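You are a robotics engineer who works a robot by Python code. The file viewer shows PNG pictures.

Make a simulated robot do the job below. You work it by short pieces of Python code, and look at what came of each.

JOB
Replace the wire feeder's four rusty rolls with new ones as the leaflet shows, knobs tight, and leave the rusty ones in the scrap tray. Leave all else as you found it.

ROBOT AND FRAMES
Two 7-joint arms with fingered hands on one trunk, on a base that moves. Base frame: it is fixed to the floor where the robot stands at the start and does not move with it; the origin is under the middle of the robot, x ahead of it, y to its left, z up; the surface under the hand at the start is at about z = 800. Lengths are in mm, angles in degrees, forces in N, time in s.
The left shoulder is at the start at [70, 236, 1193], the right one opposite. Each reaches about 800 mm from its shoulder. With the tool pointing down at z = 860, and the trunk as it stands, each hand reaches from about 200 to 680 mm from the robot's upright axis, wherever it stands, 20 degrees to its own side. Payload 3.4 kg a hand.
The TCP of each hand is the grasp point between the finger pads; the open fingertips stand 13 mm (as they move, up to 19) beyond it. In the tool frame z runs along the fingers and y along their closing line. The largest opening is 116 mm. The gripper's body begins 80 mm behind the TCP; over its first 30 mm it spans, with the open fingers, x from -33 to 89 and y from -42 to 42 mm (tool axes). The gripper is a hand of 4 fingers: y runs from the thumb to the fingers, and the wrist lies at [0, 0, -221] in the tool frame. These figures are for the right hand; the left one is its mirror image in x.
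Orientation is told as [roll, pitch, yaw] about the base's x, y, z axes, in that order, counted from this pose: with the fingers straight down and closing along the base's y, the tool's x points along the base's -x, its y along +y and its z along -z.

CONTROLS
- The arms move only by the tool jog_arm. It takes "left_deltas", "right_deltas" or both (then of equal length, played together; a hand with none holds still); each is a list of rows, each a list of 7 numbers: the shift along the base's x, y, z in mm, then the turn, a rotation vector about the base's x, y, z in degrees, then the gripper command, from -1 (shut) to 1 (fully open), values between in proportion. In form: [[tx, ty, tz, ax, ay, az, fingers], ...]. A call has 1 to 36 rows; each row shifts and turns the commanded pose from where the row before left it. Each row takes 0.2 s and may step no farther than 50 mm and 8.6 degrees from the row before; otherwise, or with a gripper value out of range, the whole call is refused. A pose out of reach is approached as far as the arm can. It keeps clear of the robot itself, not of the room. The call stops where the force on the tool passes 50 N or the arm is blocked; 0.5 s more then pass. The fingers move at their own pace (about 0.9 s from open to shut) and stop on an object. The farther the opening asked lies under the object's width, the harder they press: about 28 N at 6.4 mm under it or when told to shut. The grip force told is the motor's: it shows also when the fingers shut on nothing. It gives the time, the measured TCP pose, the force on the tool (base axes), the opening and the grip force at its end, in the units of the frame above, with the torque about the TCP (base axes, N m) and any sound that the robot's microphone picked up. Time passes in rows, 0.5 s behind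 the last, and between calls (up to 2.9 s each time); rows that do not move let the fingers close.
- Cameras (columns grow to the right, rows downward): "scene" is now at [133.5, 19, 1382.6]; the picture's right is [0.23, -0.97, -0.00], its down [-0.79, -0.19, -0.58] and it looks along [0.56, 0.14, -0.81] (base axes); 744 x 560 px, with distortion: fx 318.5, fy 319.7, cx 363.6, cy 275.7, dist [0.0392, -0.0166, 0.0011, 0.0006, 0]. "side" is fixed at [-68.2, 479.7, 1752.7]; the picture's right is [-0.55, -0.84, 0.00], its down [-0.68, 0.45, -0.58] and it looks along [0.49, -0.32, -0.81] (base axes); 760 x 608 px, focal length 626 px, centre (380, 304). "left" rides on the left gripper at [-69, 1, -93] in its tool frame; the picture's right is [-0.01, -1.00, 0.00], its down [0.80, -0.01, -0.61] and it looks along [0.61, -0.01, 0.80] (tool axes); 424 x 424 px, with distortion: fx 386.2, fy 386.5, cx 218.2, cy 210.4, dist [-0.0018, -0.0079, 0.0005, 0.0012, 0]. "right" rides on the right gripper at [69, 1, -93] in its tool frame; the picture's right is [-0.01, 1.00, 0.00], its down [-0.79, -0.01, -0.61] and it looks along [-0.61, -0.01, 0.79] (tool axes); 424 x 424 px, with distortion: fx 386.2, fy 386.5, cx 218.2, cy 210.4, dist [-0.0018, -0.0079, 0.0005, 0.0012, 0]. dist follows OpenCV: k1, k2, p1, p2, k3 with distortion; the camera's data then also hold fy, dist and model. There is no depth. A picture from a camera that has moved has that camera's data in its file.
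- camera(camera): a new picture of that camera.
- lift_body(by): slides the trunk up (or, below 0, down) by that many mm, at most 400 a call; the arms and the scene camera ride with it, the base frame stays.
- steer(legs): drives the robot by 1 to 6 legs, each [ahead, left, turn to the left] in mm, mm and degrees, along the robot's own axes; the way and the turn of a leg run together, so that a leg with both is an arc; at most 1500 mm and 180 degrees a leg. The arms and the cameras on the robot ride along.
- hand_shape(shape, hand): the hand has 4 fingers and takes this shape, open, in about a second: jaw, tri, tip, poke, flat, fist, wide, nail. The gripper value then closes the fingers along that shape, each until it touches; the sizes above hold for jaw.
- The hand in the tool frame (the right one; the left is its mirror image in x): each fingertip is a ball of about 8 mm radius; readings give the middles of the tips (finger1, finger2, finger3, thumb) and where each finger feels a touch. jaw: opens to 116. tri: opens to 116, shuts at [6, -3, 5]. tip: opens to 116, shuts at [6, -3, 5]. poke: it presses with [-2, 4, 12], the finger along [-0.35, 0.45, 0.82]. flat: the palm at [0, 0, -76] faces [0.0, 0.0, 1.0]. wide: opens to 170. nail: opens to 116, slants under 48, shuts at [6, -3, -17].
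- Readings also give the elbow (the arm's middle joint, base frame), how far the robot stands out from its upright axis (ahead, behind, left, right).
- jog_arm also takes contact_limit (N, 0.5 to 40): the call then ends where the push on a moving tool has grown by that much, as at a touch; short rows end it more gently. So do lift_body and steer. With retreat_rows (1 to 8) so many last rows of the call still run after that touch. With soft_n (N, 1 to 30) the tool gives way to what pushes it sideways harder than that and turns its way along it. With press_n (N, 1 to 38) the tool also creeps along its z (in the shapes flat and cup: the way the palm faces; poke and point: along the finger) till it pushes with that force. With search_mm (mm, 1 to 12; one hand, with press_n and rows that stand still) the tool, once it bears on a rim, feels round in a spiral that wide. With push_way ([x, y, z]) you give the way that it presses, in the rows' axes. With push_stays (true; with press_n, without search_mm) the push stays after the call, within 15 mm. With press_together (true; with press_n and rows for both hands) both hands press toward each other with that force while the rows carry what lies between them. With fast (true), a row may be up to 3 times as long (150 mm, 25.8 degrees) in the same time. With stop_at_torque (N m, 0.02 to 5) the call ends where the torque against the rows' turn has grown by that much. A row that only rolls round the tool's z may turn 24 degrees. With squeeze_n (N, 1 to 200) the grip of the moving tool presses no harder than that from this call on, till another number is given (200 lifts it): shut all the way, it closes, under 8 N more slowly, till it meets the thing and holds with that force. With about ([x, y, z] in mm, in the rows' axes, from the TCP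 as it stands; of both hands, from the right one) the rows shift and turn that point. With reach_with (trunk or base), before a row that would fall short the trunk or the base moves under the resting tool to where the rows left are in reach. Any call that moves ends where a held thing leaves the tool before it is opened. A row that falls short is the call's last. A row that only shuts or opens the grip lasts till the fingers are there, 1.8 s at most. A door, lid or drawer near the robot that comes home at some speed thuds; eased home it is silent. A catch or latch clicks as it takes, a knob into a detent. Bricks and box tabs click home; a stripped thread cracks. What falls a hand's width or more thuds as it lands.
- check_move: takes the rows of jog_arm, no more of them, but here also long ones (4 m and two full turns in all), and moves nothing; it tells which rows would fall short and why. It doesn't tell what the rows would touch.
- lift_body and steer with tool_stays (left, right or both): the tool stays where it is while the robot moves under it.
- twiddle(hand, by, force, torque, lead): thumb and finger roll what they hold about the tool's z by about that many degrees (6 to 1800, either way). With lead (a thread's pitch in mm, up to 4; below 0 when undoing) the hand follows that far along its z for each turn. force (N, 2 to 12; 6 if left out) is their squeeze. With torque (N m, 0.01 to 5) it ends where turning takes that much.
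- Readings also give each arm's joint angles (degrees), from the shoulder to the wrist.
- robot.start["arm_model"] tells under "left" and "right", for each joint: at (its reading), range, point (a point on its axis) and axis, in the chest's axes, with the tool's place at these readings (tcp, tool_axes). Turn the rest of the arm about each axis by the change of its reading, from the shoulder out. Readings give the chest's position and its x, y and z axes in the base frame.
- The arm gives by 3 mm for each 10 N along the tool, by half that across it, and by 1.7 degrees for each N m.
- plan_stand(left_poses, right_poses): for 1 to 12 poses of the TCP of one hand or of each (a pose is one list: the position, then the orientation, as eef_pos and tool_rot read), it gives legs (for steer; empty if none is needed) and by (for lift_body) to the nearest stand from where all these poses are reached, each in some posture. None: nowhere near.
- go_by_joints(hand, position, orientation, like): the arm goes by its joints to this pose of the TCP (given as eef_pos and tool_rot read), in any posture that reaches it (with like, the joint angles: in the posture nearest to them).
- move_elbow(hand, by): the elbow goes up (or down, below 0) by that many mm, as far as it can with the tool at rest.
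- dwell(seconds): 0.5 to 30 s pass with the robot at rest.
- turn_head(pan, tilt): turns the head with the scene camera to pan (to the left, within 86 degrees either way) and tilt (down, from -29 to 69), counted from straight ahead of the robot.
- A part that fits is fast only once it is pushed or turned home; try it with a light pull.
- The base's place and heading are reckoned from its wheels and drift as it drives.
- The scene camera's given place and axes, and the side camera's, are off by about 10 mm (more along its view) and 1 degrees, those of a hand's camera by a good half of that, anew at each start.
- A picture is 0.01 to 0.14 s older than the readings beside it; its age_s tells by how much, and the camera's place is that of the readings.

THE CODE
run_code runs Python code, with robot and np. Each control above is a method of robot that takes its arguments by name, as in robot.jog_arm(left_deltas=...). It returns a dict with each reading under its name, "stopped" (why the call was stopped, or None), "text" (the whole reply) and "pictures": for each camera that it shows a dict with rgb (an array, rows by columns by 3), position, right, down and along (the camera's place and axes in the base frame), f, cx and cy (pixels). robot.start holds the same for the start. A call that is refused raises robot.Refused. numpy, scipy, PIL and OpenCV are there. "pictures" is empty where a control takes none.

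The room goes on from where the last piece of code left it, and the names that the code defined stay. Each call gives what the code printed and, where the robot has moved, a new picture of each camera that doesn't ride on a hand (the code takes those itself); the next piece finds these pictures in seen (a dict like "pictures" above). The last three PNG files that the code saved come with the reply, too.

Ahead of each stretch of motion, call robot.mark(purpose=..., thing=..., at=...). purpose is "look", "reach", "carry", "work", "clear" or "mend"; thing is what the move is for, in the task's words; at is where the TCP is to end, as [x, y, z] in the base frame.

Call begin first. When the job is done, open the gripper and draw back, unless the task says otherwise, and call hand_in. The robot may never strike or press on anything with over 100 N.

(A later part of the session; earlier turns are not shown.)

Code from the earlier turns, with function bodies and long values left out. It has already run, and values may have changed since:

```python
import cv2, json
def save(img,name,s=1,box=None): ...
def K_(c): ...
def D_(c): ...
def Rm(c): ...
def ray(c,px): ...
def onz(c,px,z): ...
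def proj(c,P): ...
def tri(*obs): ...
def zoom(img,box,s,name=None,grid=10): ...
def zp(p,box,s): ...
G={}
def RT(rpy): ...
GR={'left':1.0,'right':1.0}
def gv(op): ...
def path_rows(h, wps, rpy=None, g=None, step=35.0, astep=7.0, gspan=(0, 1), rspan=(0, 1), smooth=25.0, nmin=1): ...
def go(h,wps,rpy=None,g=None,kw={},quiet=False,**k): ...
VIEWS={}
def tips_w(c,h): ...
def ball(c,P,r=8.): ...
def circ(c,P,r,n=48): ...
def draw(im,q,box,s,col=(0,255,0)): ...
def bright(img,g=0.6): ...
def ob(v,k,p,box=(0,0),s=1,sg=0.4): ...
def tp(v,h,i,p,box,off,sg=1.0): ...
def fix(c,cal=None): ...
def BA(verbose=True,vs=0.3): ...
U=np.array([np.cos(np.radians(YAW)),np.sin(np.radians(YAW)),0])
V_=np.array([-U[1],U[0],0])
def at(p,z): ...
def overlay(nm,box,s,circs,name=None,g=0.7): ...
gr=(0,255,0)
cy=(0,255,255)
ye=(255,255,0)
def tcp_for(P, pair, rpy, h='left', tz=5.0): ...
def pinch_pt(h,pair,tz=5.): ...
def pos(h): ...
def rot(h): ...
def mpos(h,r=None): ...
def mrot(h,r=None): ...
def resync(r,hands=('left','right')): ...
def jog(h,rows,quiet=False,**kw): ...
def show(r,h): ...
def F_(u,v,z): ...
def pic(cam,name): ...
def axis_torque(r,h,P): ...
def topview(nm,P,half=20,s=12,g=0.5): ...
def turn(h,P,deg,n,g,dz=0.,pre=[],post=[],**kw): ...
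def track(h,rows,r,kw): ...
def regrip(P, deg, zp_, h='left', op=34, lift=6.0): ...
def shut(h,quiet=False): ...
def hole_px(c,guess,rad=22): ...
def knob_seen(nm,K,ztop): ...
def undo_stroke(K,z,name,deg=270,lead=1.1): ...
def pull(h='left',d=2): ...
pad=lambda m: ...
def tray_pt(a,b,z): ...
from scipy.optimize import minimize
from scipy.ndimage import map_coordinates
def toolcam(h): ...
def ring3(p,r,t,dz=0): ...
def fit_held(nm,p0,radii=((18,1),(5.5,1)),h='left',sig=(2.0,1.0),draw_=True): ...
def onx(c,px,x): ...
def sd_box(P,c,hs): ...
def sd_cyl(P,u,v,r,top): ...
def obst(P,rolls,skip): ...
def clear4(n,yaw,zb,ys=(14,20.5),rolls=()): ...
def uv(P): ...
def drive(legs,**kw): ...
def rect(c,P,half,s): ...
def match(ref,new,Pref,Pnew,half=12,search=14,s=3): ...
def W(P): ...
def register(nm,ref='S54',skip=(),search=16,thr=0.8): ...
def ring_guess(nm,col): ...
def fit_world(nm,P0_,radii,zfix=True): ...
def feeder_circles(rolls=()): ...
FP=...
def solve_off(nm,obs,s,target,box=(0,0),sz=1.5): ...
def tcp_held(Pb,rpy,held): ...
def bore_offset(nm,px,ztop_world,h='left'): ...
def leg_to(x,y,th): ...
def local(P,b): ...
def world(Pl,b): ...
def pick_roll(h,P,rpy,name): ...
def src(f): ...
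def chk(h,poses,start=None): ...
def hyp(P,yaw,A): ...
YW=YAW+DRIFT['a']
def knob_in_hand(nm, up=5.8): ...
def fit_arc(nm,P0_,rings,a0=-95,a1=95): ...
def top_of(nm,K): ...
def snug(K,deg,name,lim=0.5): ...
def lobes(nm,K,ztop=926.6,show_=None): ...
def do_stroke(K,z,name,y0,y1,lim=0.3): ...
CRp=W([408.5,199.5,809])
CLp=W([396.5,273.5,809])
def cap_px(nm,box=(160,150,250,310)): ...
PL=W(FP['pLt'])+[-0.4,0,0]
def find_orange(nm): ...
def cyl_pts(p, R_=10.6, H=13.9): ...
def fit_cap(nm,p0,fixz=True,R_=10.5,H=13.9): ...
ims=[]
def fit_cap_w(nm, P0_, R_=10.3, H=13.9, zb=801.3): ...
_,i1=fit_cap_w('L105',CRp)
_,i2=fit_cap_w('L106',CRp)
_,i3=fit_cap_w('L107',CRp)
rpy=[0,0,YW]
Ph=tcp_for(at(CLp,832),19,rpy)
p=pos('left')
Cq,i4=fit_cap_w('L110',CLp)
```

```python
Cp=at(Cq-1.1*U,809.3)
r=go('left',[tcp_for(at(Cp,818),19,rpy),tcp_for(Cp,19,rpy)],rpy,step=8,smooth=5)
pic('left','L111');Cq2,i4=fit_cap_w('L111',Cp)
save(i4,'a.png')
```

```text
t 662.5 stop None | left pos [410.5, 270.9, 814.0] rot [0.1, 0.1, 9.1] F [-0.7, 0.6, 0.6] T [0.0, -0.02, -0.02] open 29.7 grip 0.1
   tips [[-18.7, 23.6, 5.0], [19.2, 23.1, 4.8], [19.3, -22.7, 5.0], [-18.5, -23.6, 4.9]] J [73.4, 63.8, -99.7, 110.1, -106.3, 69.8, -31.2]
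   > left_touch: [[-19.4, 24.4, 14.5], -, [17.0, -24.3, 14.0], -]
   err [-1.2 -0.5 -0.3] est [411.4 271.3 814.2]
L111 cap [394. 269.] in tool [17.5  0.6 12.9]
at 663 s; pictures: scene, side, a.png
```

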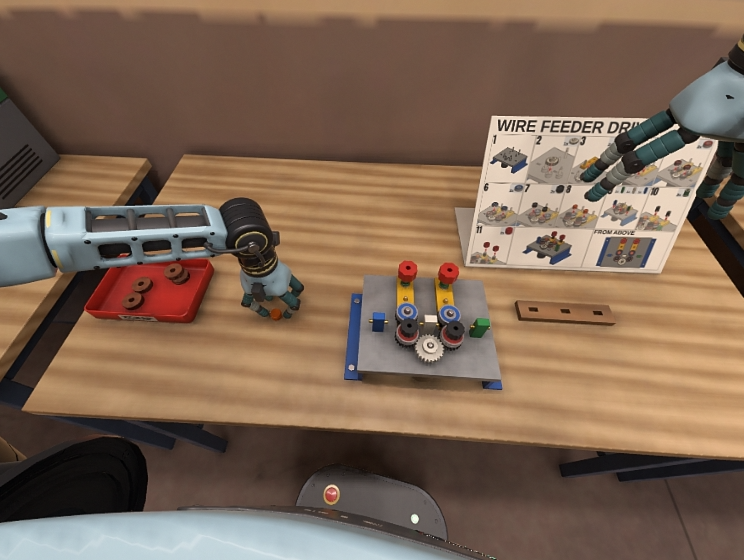

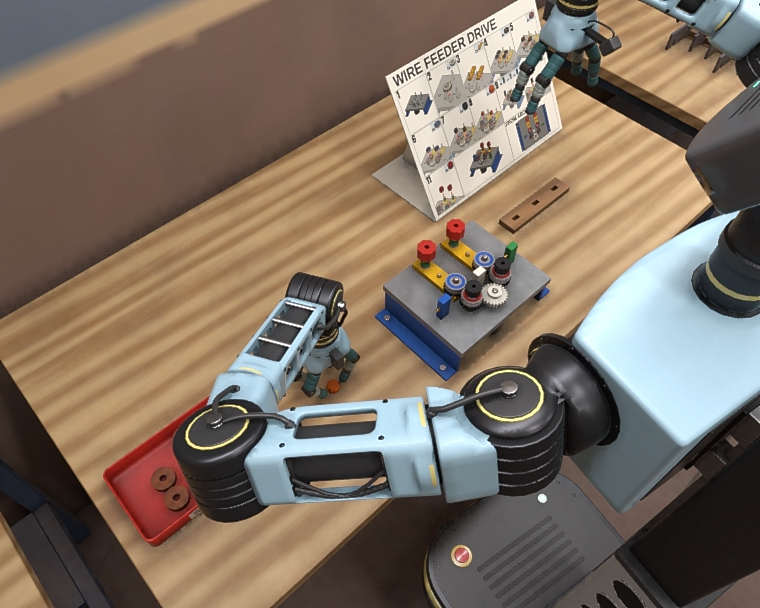

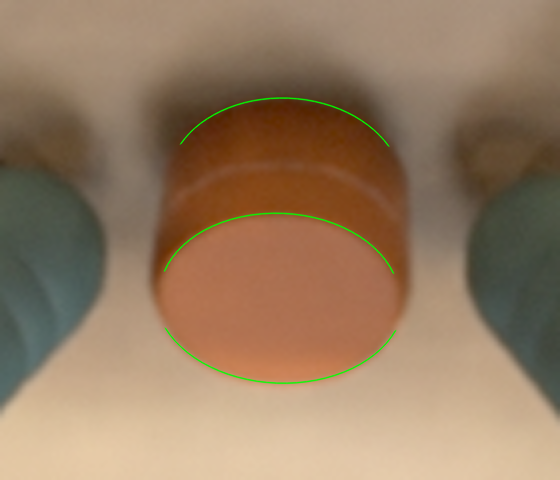

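```python
d=1.2*U+0.3*V_
r=jog('left',[[d[0],d[1],0.1,0,0,0,GR['left']]],quiet=True)
pic('left','L112');Cq2,i1=fit_cap_w('L112',Cq2)
r=jog('left',[[0,0,0,0,0,0,-1]]*2,squeeze_n=4)
pic('left','L113');Cq3,i2=fit_cap_w('L113',Cq2)
save(np.hstack([i1,i2]),'a.png')
```

```text
L112 cap [393.8 268.6] in tool [19.1 -0.2 13.1]
t 665.1 stop stopped in row 2 (left hand): the held thing left the tool; the commanded pose is now the measured one | left pos [413.1, 272.5, 814.3] rot [0.1, 0.1, 9.6] F [0.5, 0.7, -0.4] T [0.01, -0.01, 0.0] open 4.8 grip 4.6
   tips [[-18.9, 7.1, 3.6], [19.4, 16.8, 5.3], [18.9, -17.1, 5.1], [-19.1, -5.7, 4.7]] J [73.4, 63.7, -99.6, 109.7, -106.0, 69.8, -31.1]
   > left_mean force: [-0.06, -0.01, 0.11]
   > left_touch: [-, [20.7, 11.8, 5.0], [20.0, -9.2, 4.9], -]
   > right_mean force: [0.01, -0.04, -0.02]
   > stopped in row 2 (left hand): the held thing left the tool; the commanded pose is now the measured one
   err [ 0.4  0.5 -0. ] est [412.8 272.1 814.3]
L113 cap [393.  269.4] in tool [19.9  0.6 13. ]
at 665 s; pictures: scene, side, a.png
```

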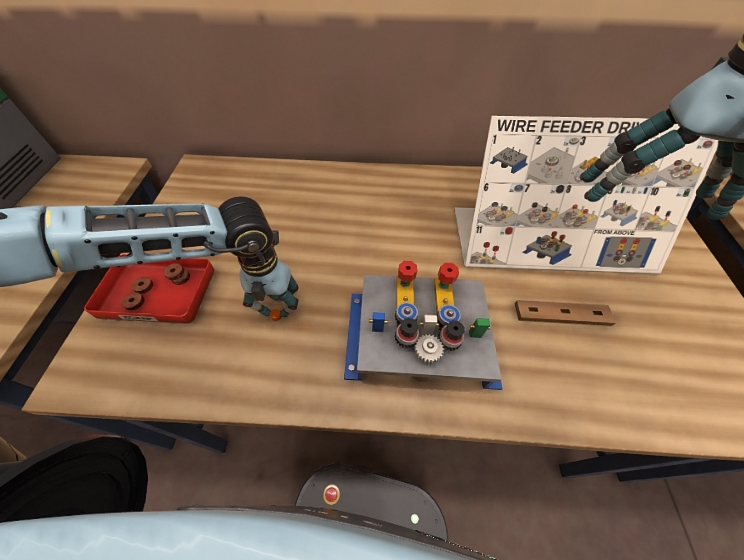

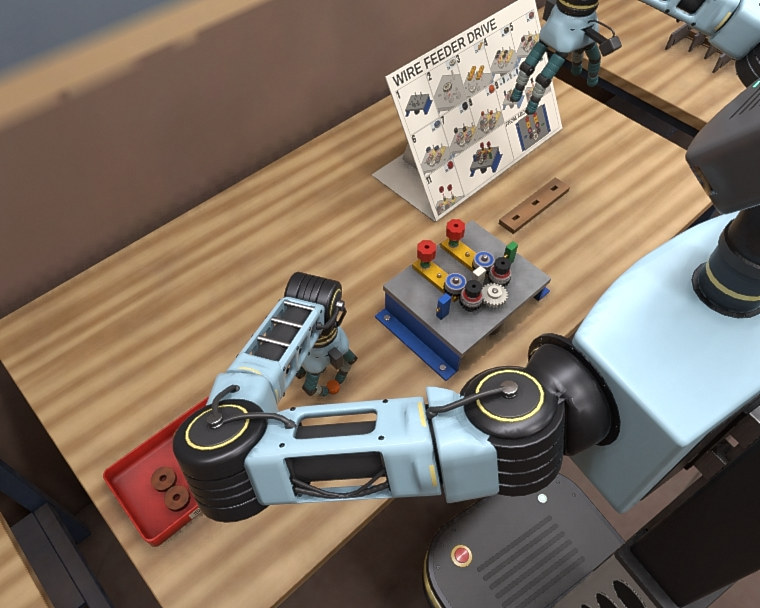

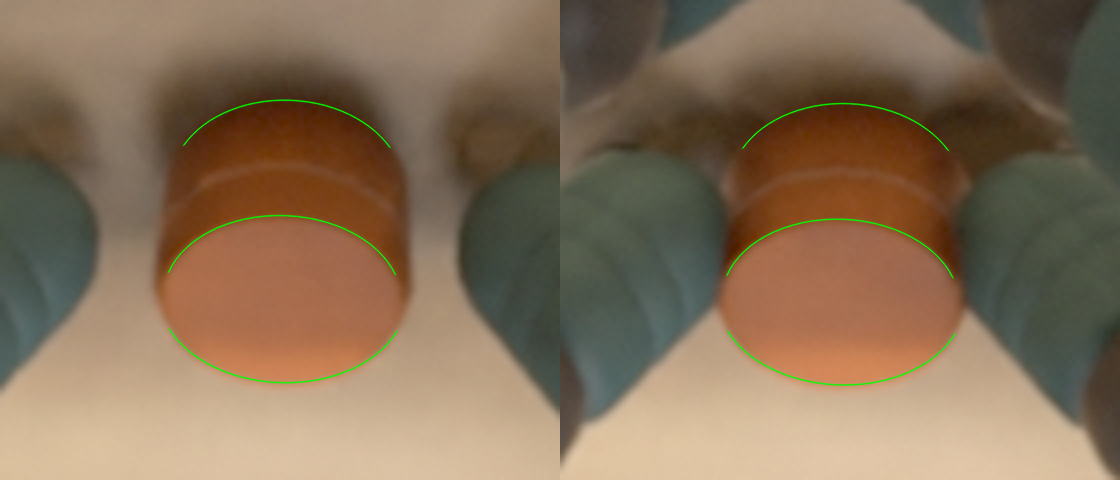

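```python
def cap_in_hand(nm,x0=19.9,zb_tool=13.0):
    c=VIEWS[nm];Rw=RT(c['left_rot']);P=c['left_pos']+Rw@[x0,0.3,zb_tool]
    q,im=fit_cap_w(nm,P,zb=P[2]);return Rw.T@(q-c['left_pos']),im
robot.mark(purpose='carry',thing='left orange cap to its pin',at=at(PL+19*U,917.5).tolist())
r=jog('left',[[0,0,5,0,0,0,-1],[0,0,9,0,0,0,-1],[0,0,9,0,0,0,-1]])
pic('left','L114');ch,i3=cap_in_hand('L114')
save(np.hstack([i2,i3]),'a.png')
```

```text
t 666.2 stop None | left pos [412.4, 271.8, 835.0] rot [0.1, 0.1, 9.6] F [-0.3, 0.3, -0.3] T [0.0, -0.01, 0.01] open 4.7 grip 4.3
   tips [[-18.9, 7.1, 3.6], [19.4, 16.8, 5.3], [18.9, -17.1, 5.1], [-19.1, -5.7, 4.7]] J [75.2, 65.3, -98.0, 112.1, -104.4, 72.7, -31.1]
   > left_touch: [-, [20.0, 11.0, 5.2], [19.6, -10.3, 5.0], -]
   err [-0.4 -0.3 -2.3] est [412.7 272.  836.7]
L114 cap [392.8 269.3] in tool [20.   0.6 13. ]
at 666 s; pictures: scene, side, a.png
```

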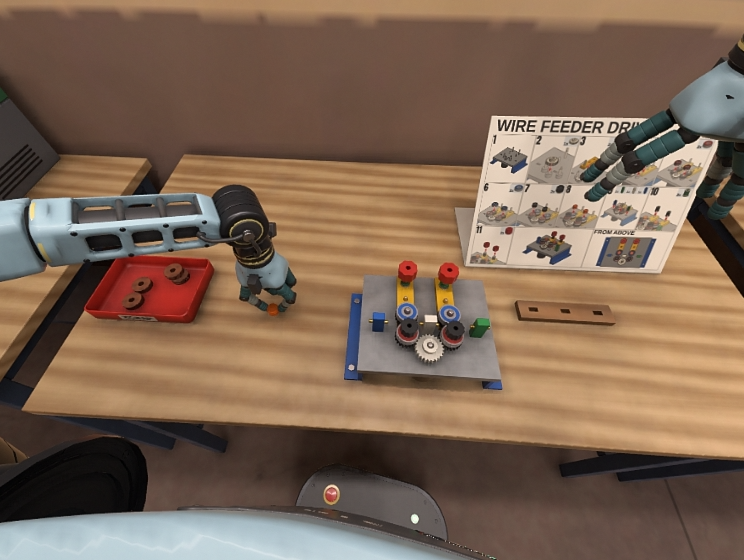

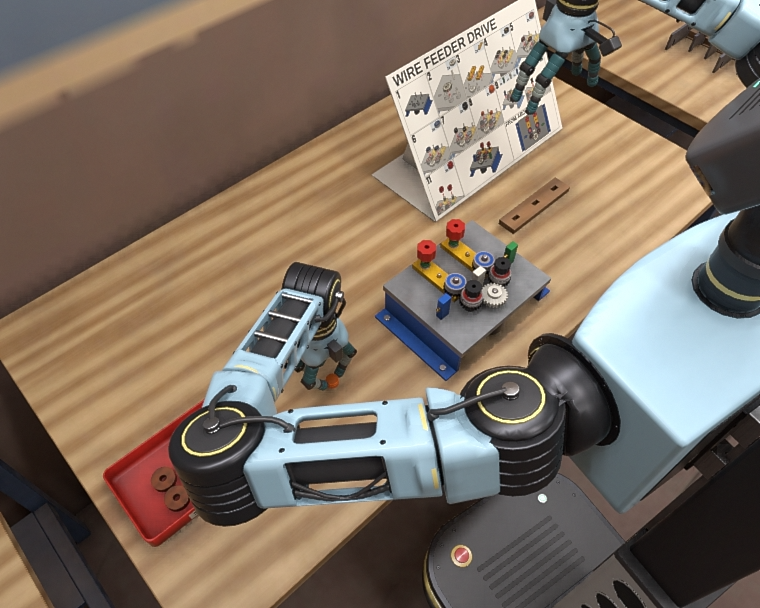

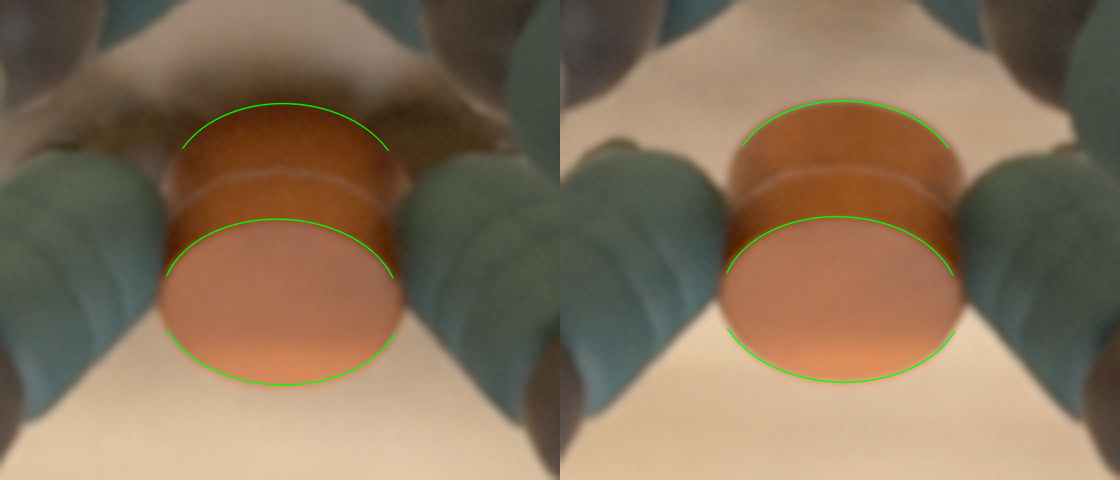

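```python
Pt=tcp_held(at(PL,937),rpy,ch);p=pos('left')
r=go('left',[at(p,900),(p[0]+3,p[1]-70,972),(Pt[0]-3,Pt[1]+45,975),Pt],rpy,step=28,smooth=45)
pic('left','L115');ch,i3=cap_in_hand('L115')
overlay('L115',(80,0,340,340),4,[(W(FP['pLt']),3.3,gr),(W(at(G['orL'],904.7)),15.8,ye),(W(at(G['orL'],904.7)),10,ye),(W(G['redL']),4,gr),(W(G['pinL']),3,cy),(W(at(G['bkL'],926.6)),3.5,gr)],'a.png')
```

```text
t 670.4 stop None | left pos [423.5, 17.5, 949.2] rot [0.1, 0.1, 9.6] F [-0.1, 0.2, -0.4] T [-0.01, 0.0, 0.03] open 4.7 grip 4.0
   tips [[-18.9, 7.1, 3.6], [19.4, 16.8, 5.3], [18.9, -17.1, 5.1], [-19.1, -5.7, 4.7]] J [87.1, 21.9, -90.9, 100.4, -93.0, 88.6, -1.9]
   > left_touch: [-, [19.5, 11.7, 4.2], [20.1, -10.2, 4.5], -]
   err [-1.   0.4 -0.8] est [424.3  17.2 949.8]
L115 cap [404.1  14.4] in tool [20.3  0.6 13. ]
at 670 s; pictures: scene, side, a.png
```

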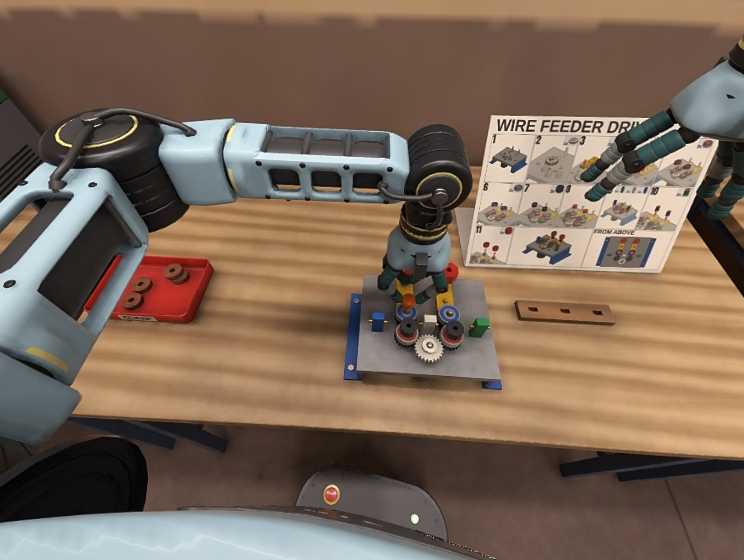

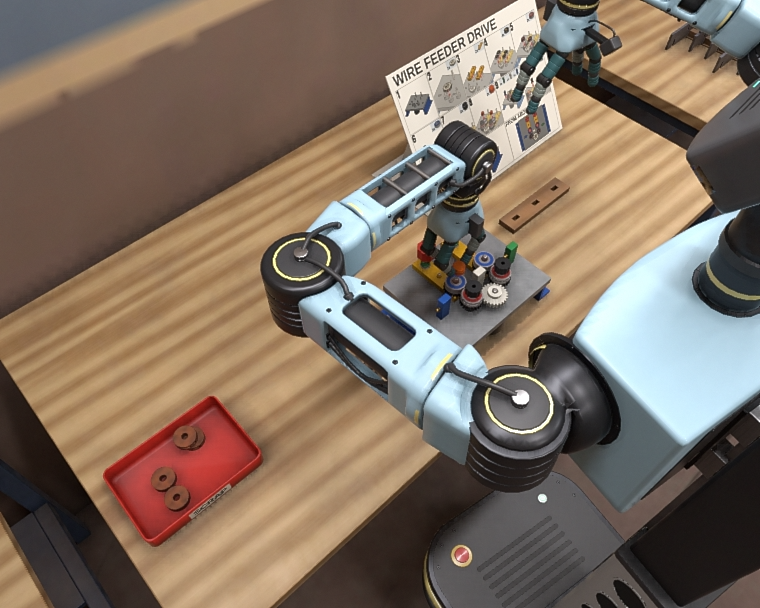

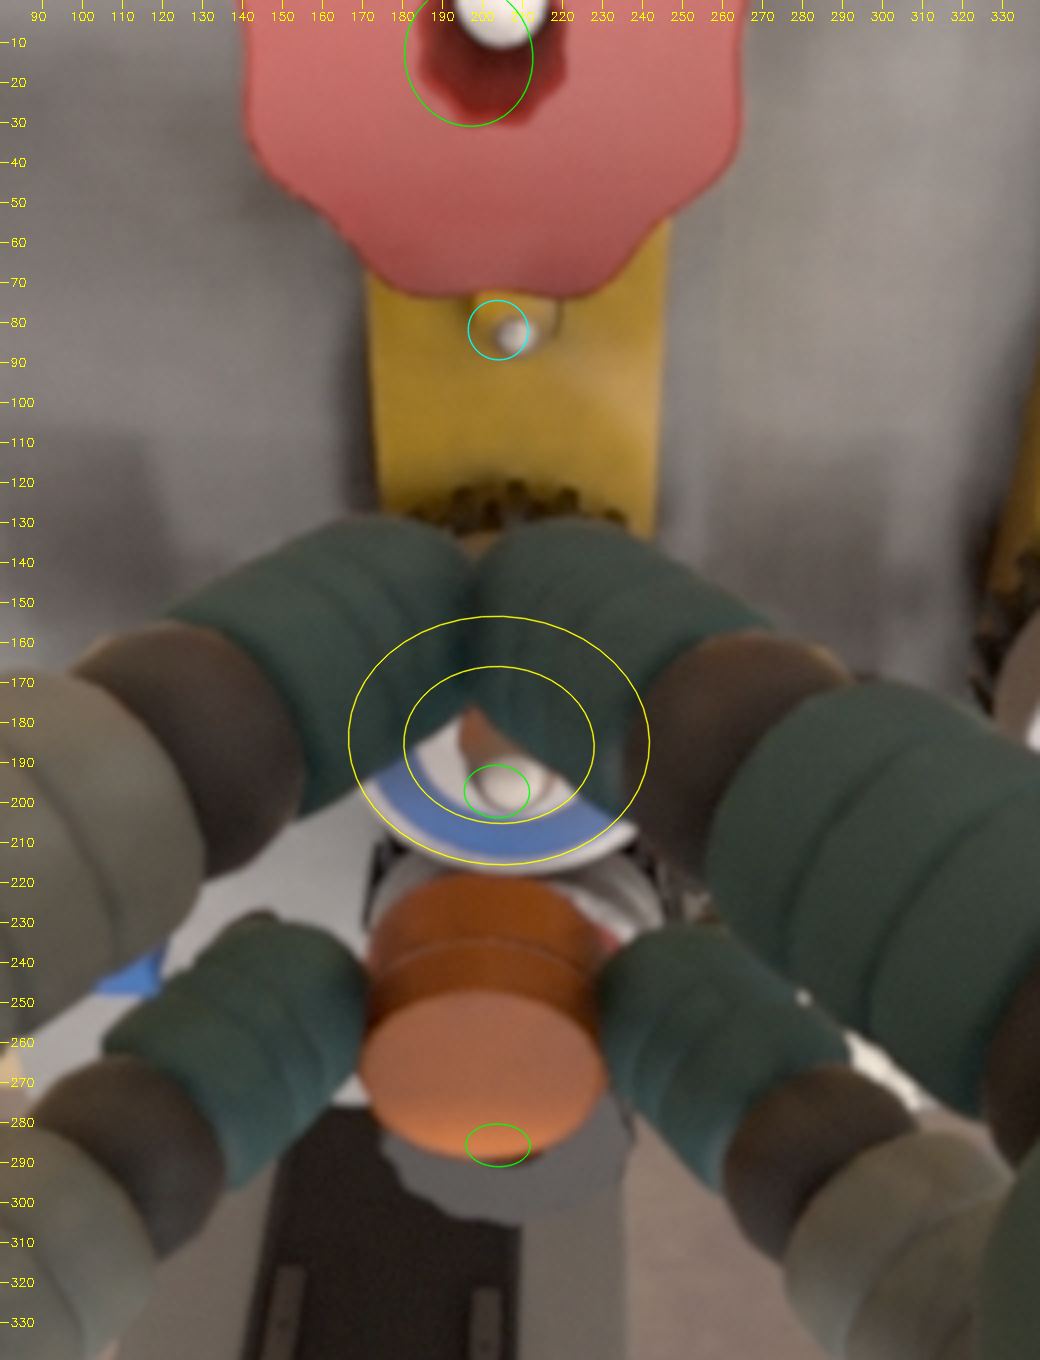

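```python
Tg=solve_off('L115',{'pLt':(511,787)},4,FP['pLt'],box=(80,0),sz=0.5)
ch[0]=20.1
P=tcp_held(at(Tg,914.5),rpy,ch);d=P-pos('left');print(d)
rows=[[d[0]*.6,d[1]*.6,d[2]*.4,0,0,0,-1],[d[0]*.4,d[1]*.4,d[2]*.35,0,0,0,-1],[0,0,d[2]*.25,0,0,0,-1]]+[[0,0,-1.1,0,0,0,-1]]*9
r=jog('left',rows,contact_limit=2.5)
pic('left','L116');ch2,i3=cap_in_hand('L116')
overlay('L116',(80,0,340,340),4,[(W(FP['pLt']),3.3,gr),(W(at(G['orL'],904.7)),15.8,ye),(W(at(G['orL'],904.7)),10,ye),(W(G['redL']),4,gr),(W(G['pinL']),3,cy),(W(at(G['bkL'],926.6)),3.5,gr)],'a.png')
```

```text
fit [0.84, -1.25, -0.01, -0.0, -0.0, 0.02] {'pLt': [-0.0, 0.0]}
target [405.9  13.  912.5] shift [ 0.9 -1.3 -0. ]
[  1.6  -1.4 -22.3]
t 673.3 stop None | left pos [427.1, 15.9, 917.9] rot [0.1, 0.2, 9.5] F [1.0, 0.3, 1.5] T [0.01, 0.08, -0.01] open 4.7 grip 4.1
   tips [[-18.9, 7.1, 3.6], [19.4, 16.8, 5.3], [18.9, -17.1, 5.1], [-19.1, -5.7, 4.7]] J [84.4, 20.9, -93.2, 98.5, -96.0, 85.7, -2.6]
   > left_touch: [-, [19.7, 12.3, 4.9], [20.0, -9.6, 5.0], -]
   err [1.3 0.1 0.3] est [426.1  15.8 917.7]
L116 cap [405.7  13.4] in tool [20.5  1.  13. ]
at 673 s; pictures: scene, side, a.png
```

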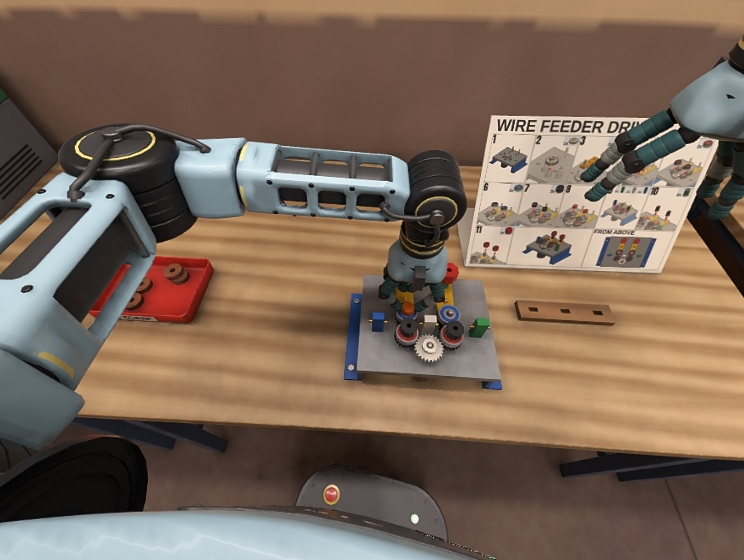

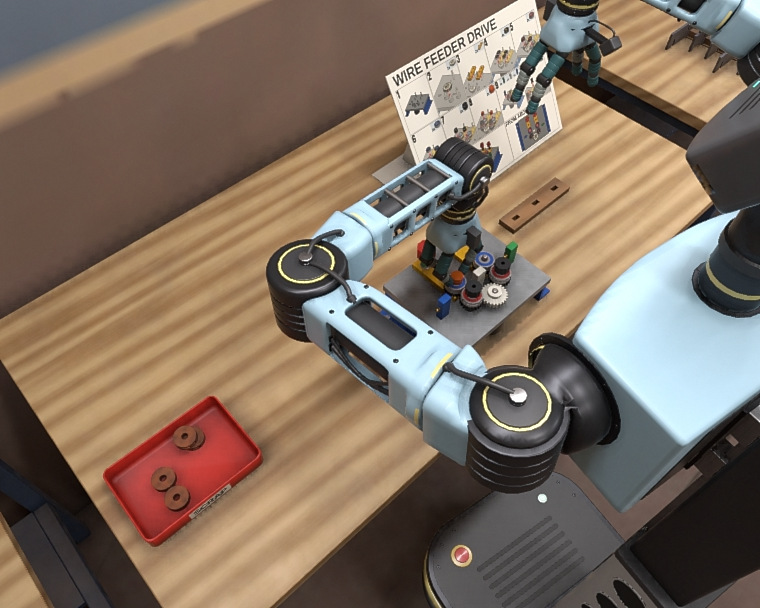

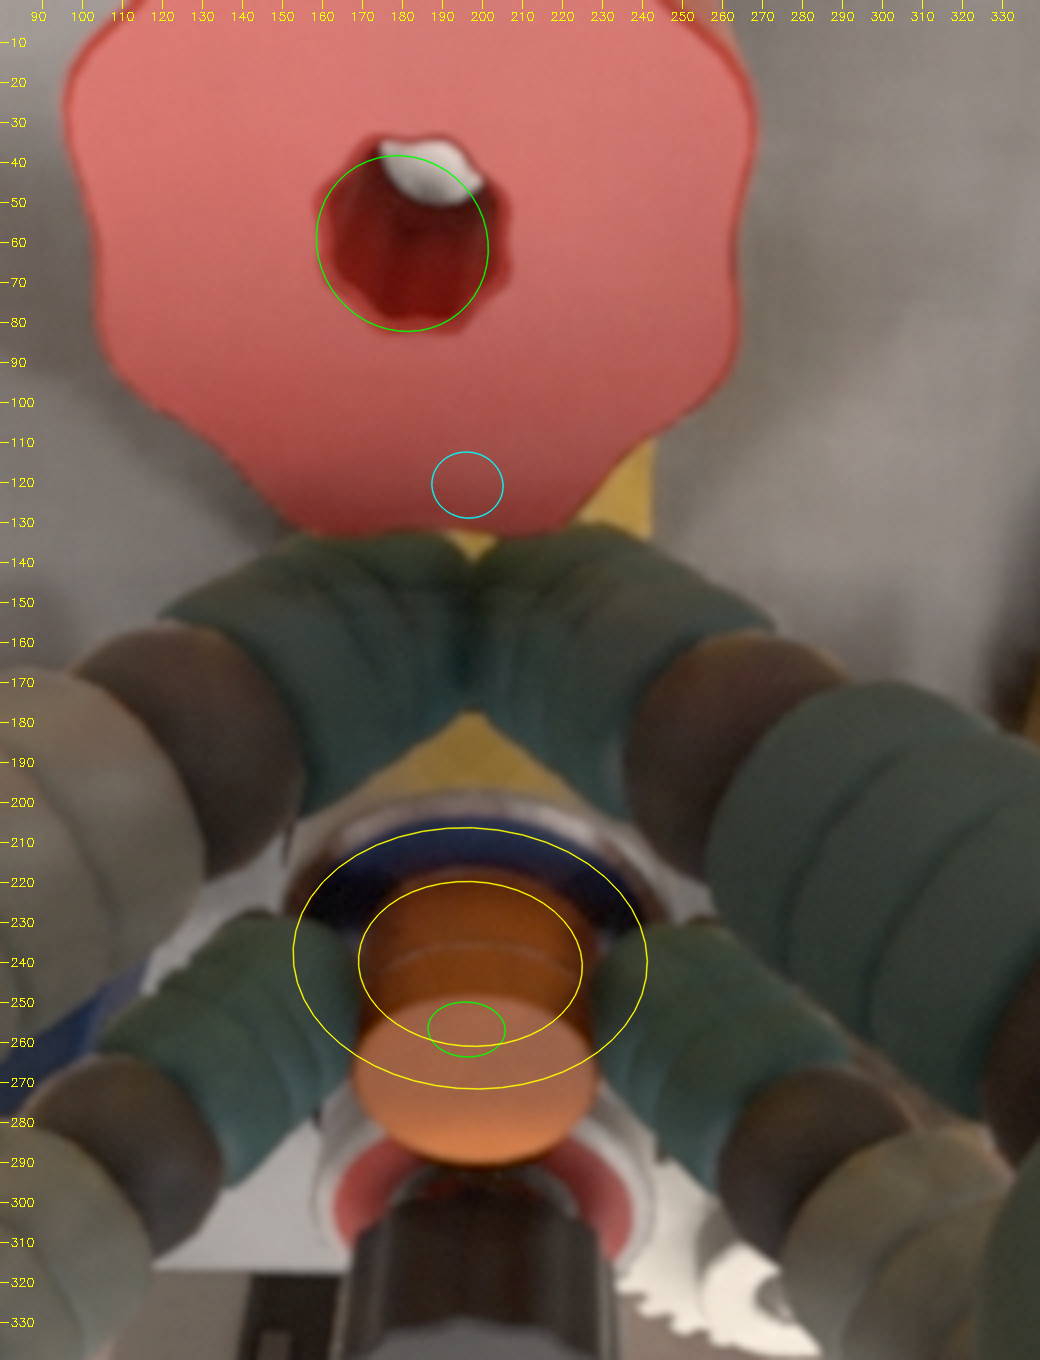

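```python
robot.mark(purpose='work',thing='push the left orange cap home',at=(pos('left')-[0,0,1]).tolist())
rows=[[0,0,0,0,0,0,-1]]+[[0,0,-0.8,0,0,0,-1]]*7+[[0,0,0,0,0,0,-1]]*2
r=jog('left',rows,squeeze_n=200,contact_limit=18)
pic('left','L117');ch2,i3=cap_in_hand('L117')
save(np.hstack([bright(VIEWS[n]['rgb'],.55)[170:380,120:280] for n in ('L116','L117','L5')]),'a.png',3)
```

```text
t 675.5 stop None | left pos [426.6, 16.2, 916.3] rot [0.1, 0.3, 9.6] F [2.8, 3.0, 11.9] T [0.12, 0.22, -0.05] open 4.7 grip 28.2
   tips [[-19.1, 6.1, 3.8], [18.8, 15.4, 4.1], [19.0, -14.3, 4.1], [-19.2, -4.0, 3.4]] J [84.2, 20.6, -93.3, 97.9, -96.0, 85.7, -2.9]
   > left_mean force: [2.89, 2.94, 11.78]
   > left_touch: [-, [19.3, 11.9, 6.2], [18.9, -10.3, 4.2], -]
   > right_mean force: [0.21, -0.04, -0.17]
   err [0.5 0.4 4.2] est [426.1  15.8 912.1]
L117 cap [404.6  13.6] in tool [21.5  1.4 13. ]
at 675 s; pictures: scene, side, a.png
```

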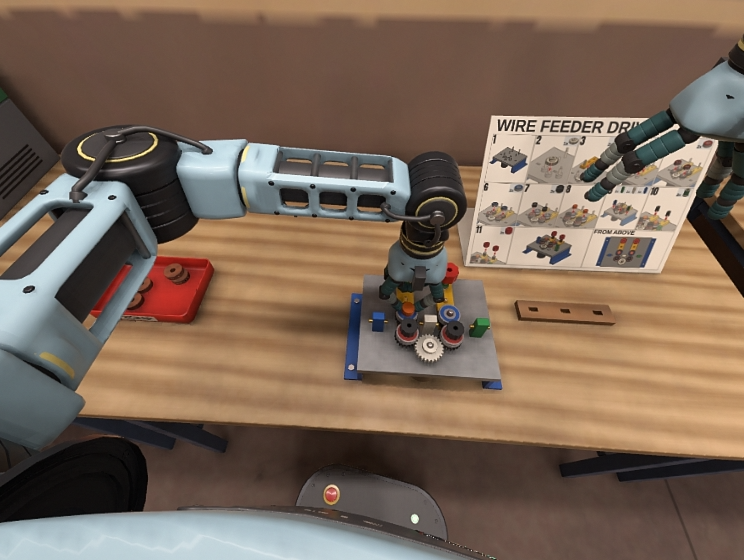

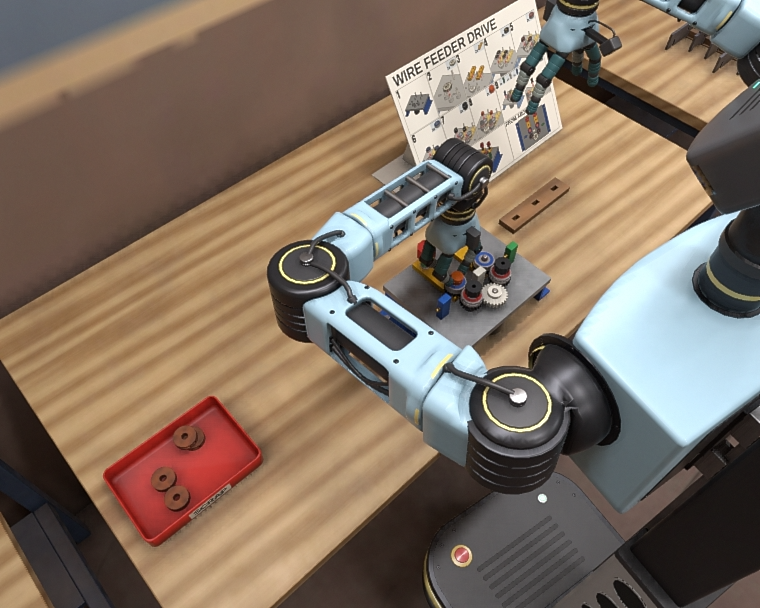

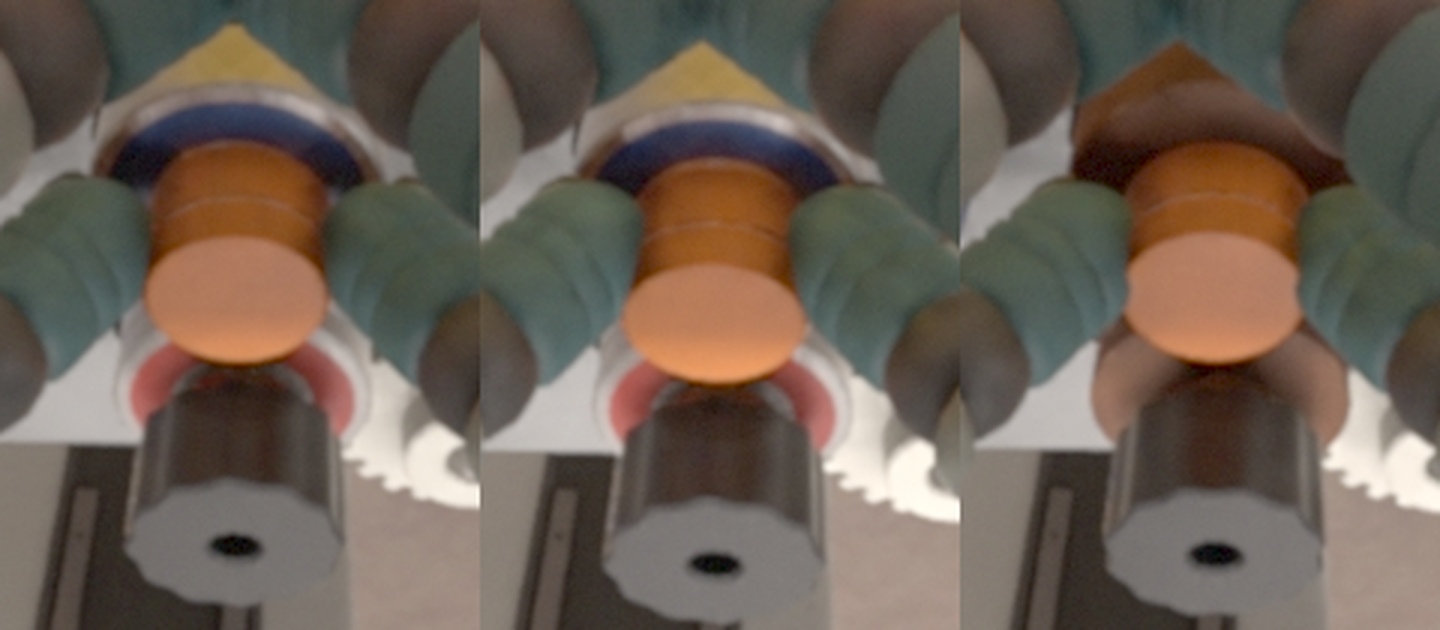

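```python
g=gv(28)
rows=[[0,0,4.2,0,0,0,-1],[0,0,0,0,0,0,g],[0,0,8,0,0,0,g],[-0.6,-0.2,9,0,0,0,g],[-0.5,0,4,0,0,0,g]]
r=jog('left',rows)
pic('left','L118')
c=fix(VIEWS['L118'])
overlay('L118',(110,110,310,360),5,[(W(at(G['orL'],918.4)),10,gr),(W(at(G['orL'],904.7)),15.8,ye),(W(at(G['bkL'],926.6)),3.5,gr)],'a.png')
overlay('L9',(110,110,310,360),5,[(at(G['orR'],918.4),10,gr),(at(G['orR'],904.7),18,ye),(at(G['bkR'],926.6),3.5,gr)],'b.png')
```

```text
t 677.5 stop None | left pos [425.1, 15.8, 938.3] rot [0.1, 0.1, 9.6] F [-0.6, 0.5, -0.4] T [0.02, 0.03, -0.01] open 27.2 grip 0.0
   tips [[-19.1, 22.3, 4.7], [18.8, 22.0, 4.0], [19.4, -22.3, 4.6], [-18.7, -22.1, 4.8]] J [86.0, 21.1, -91.6, 99.2, -94.2, 87.6, -2.3]
   > heard: snap
   err [0.1 0.2 1. ] est [425.1  15.7 937.5]
at 677 s; pictures: scene, side, a.png, b.png
```

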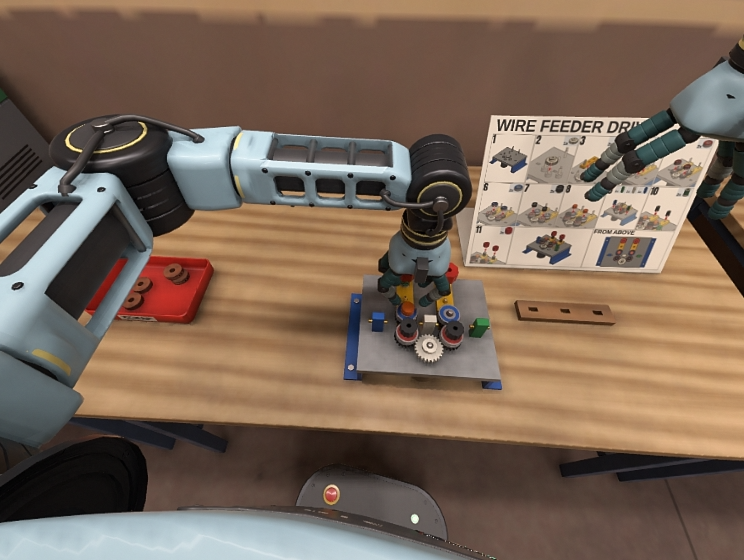

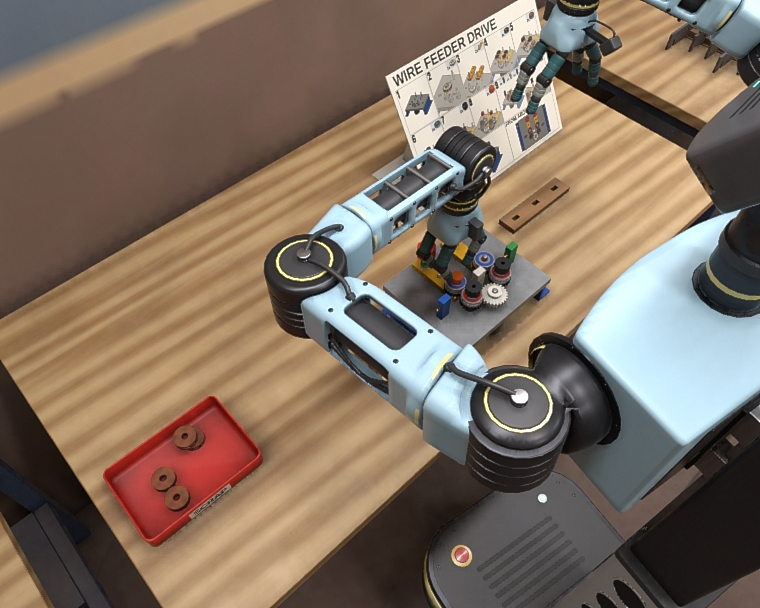

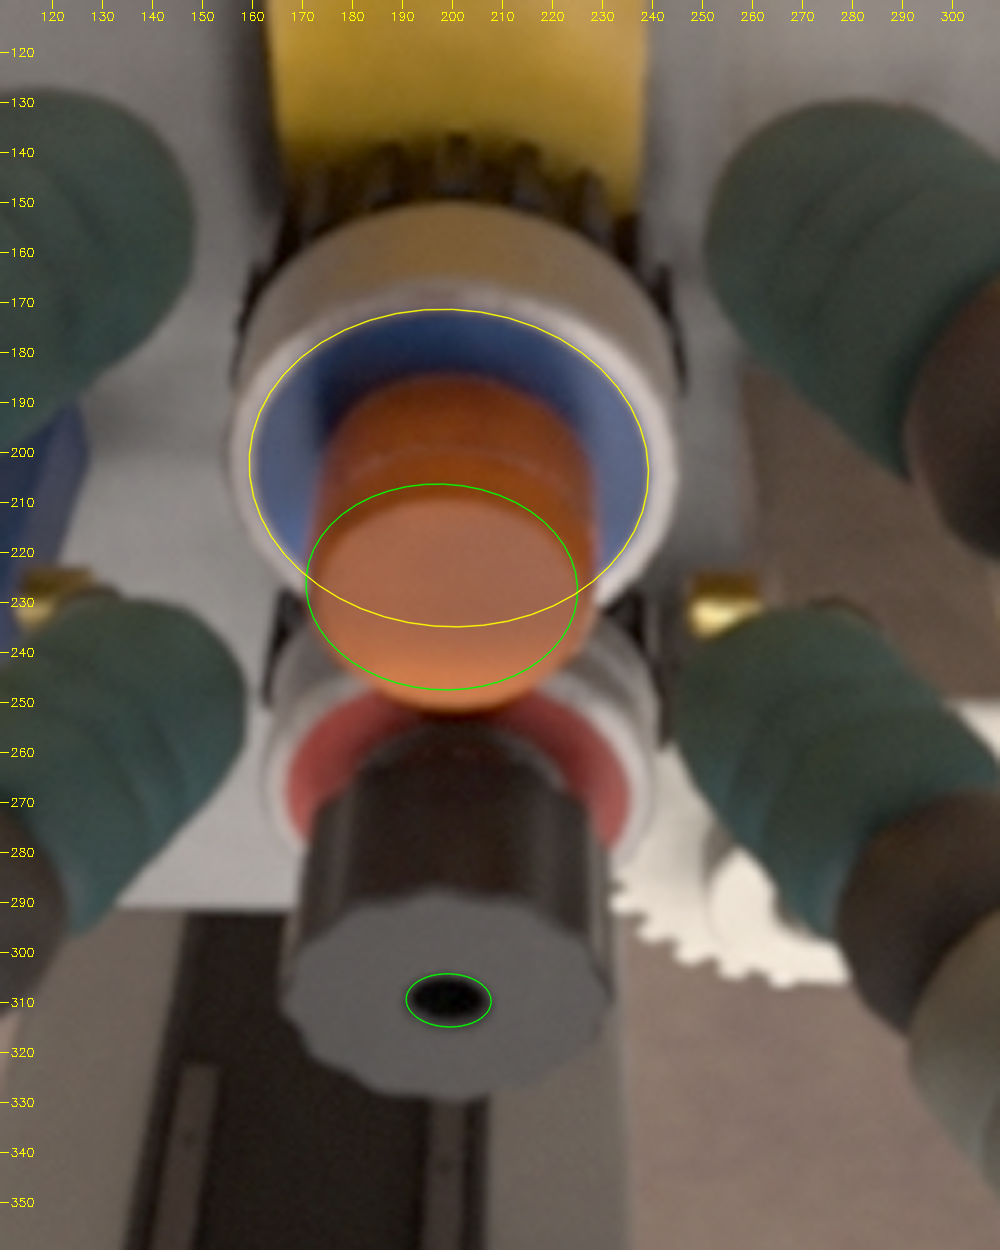

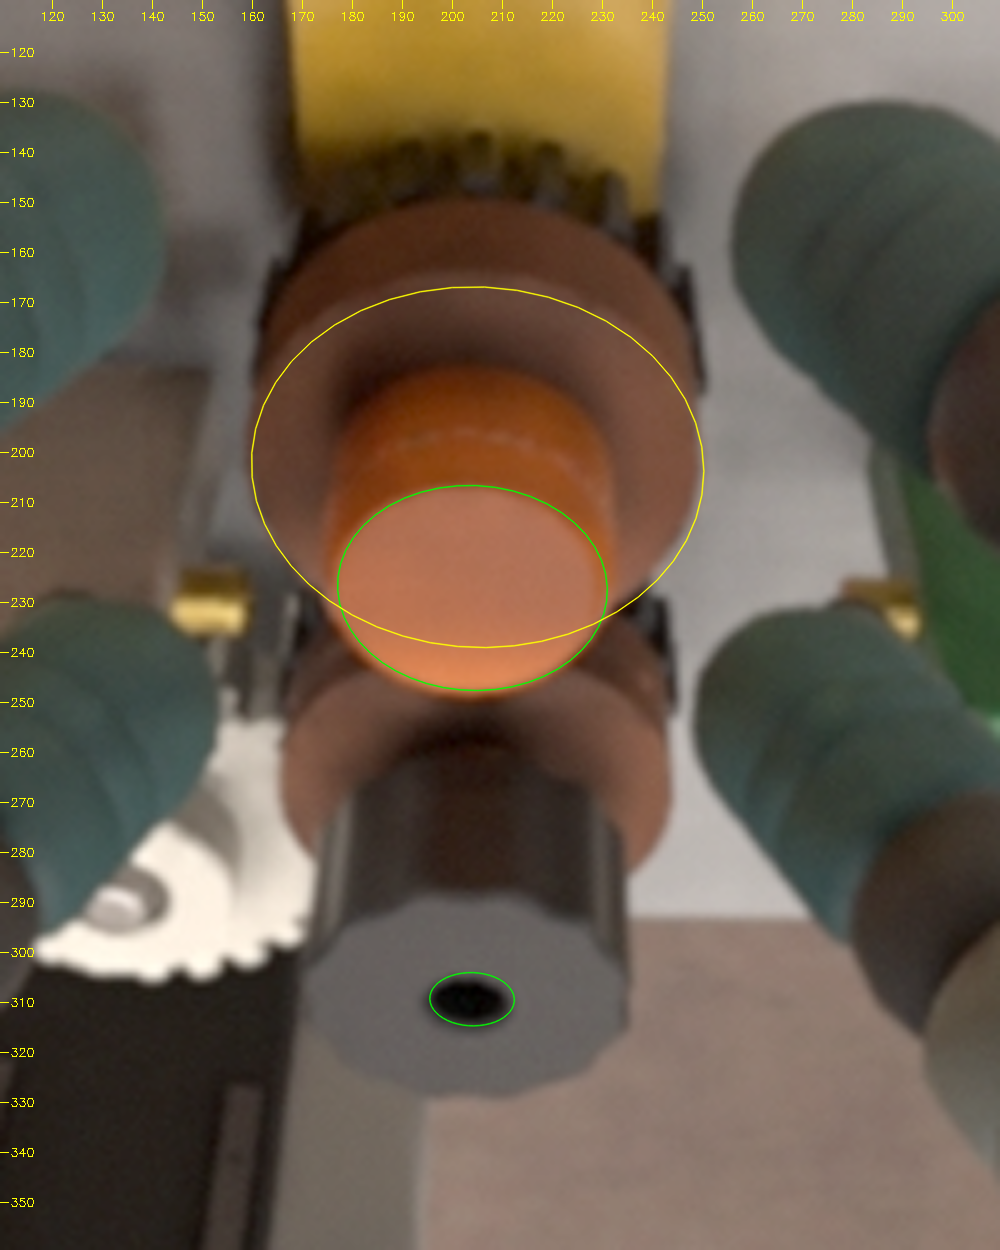

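```python
rows=[[0,0,0,0,0,0,gv(1)],[0,0,-3,0,0,0,gv(1)]]+[[0,0,-1.2,0,0,0,gv(1)]]*10
r=jog('left',rows,contact_limit=20)
pic('left','L119')
save(bright(VIEWS['L119']['rgb'],.6),'a.png',2)
```

```text
t 681.2 stop stopped in row 12 (left hand): the force on the tool changed by as much as was asked; the commanded pose now lies on the row's line, as far along as the tool got | left pos [425.8, 16.0, 932.7] rot [0.0, 0.5, 9.6] F [0.8, -0.5, 2.2] T [0.03, 0.04, 0.05] open 0.0 grip 28.0
   tips [[-19.5, 5.9, 3.8], [18.5, 3.3, 4.0], [19.1, -5.3, 3.9], [-19.3, -2.9, 2.7]] J [85.5, 21.1, -91.9, 98.9, -94.4, 87.2, -2.6]
   > stopped in row 12 (left hand): the force on the tool changed by as much as was asked; the commanded pose now lies on the row's line, as far along as the tool got
   err [ 0.7  0.3 10.2] est [425.2  15.7 932.7]
at 681 s; pictures: scene, side, a.png
```

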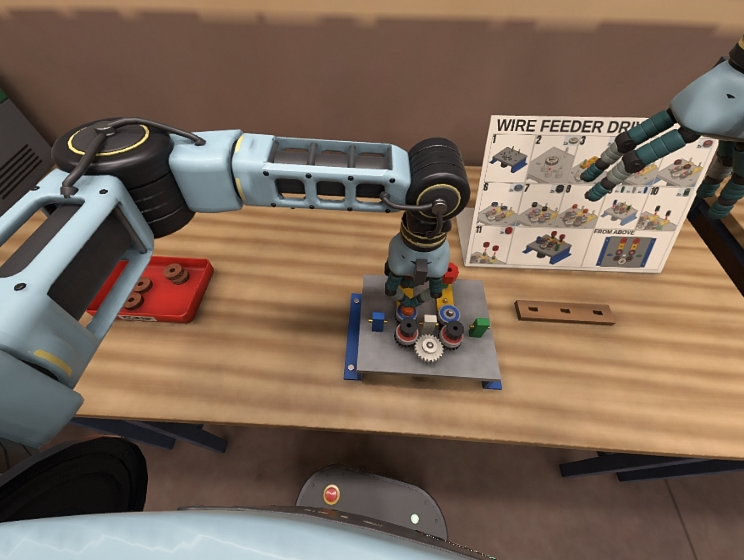

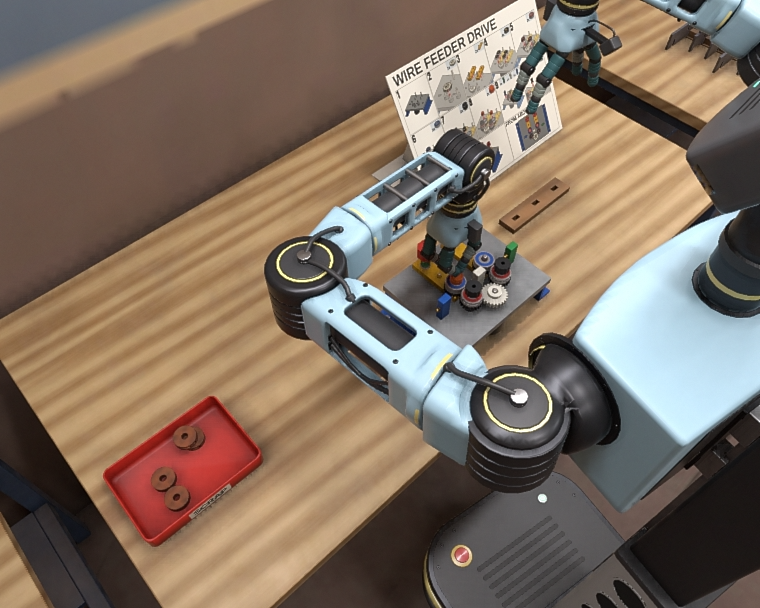

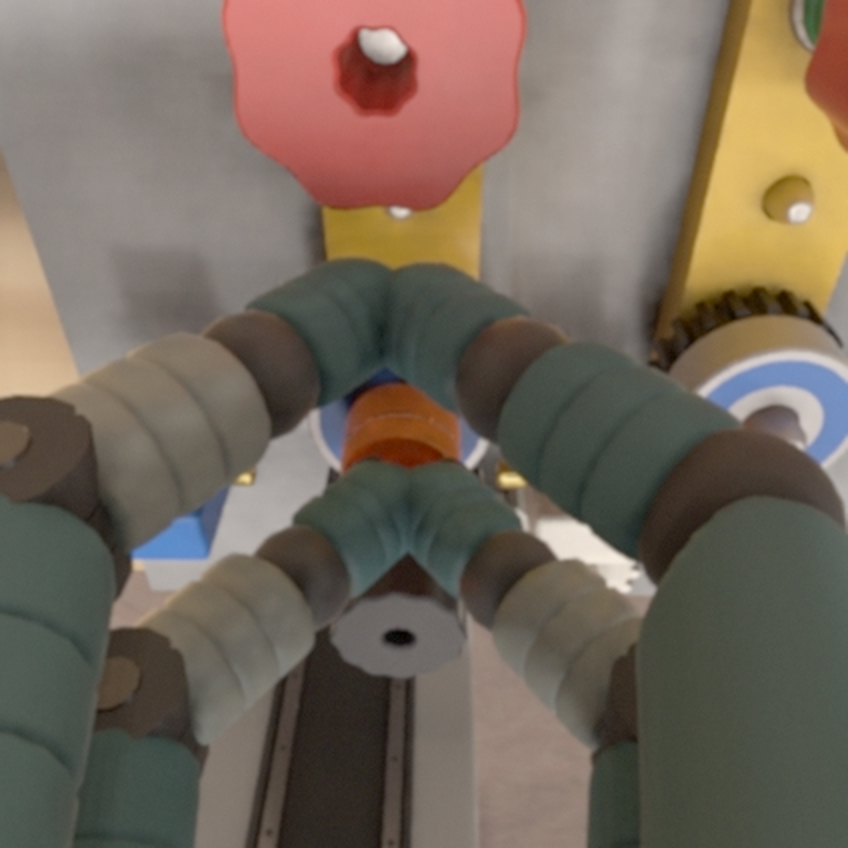

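```python
robot.mark(purpose='clear',thing='left orange cap',at=[420,20,985])
p=pos('left')
r=go('left',[at(p,960),(p[0]-6,p[1],985)],rpy,gv(40),step=20,gspan=(0.15,1))
pic('left','L120')
overlay('L120',(110,60,310,310),5,[(W(at(G['orL'],918.4)),10,gr),(W(at(G['orL'],904.7)),15.8,ye),(W(at(G['bkL'],926.6)),3.5,gr)],'a.png')
c=pic('scene','S120')
save(np.hstack([zoom(bright(VIEWS[n]['rgb'],.7),(370,270,490,375),6,grid=0) for n in ('S0','S120')]),'b.png')
```

```text
t 682.6 stop None | left pos [419.9, 15.8, 985.7] rot [0.2, 0.1, 9.6] F [0.2, -0.3, 0.5] T [0.02, 0.01, 0.03] open 39.5 grip 0.1
   tips [[-19.0, 27.5, 4.7], [18.7, 27.1, 4.6], [18.5, -28.0, 5.2], [-19.0, -28.4, 5.0]] J [89.9, 21.6, -87.8, 101.3, -89.8, 92.2, -0.8]
   err [0.7 0.1 0.7] est [419.4  15.8 985.2]
at 683 s; pictures: scene, side, a.png, b.png
```

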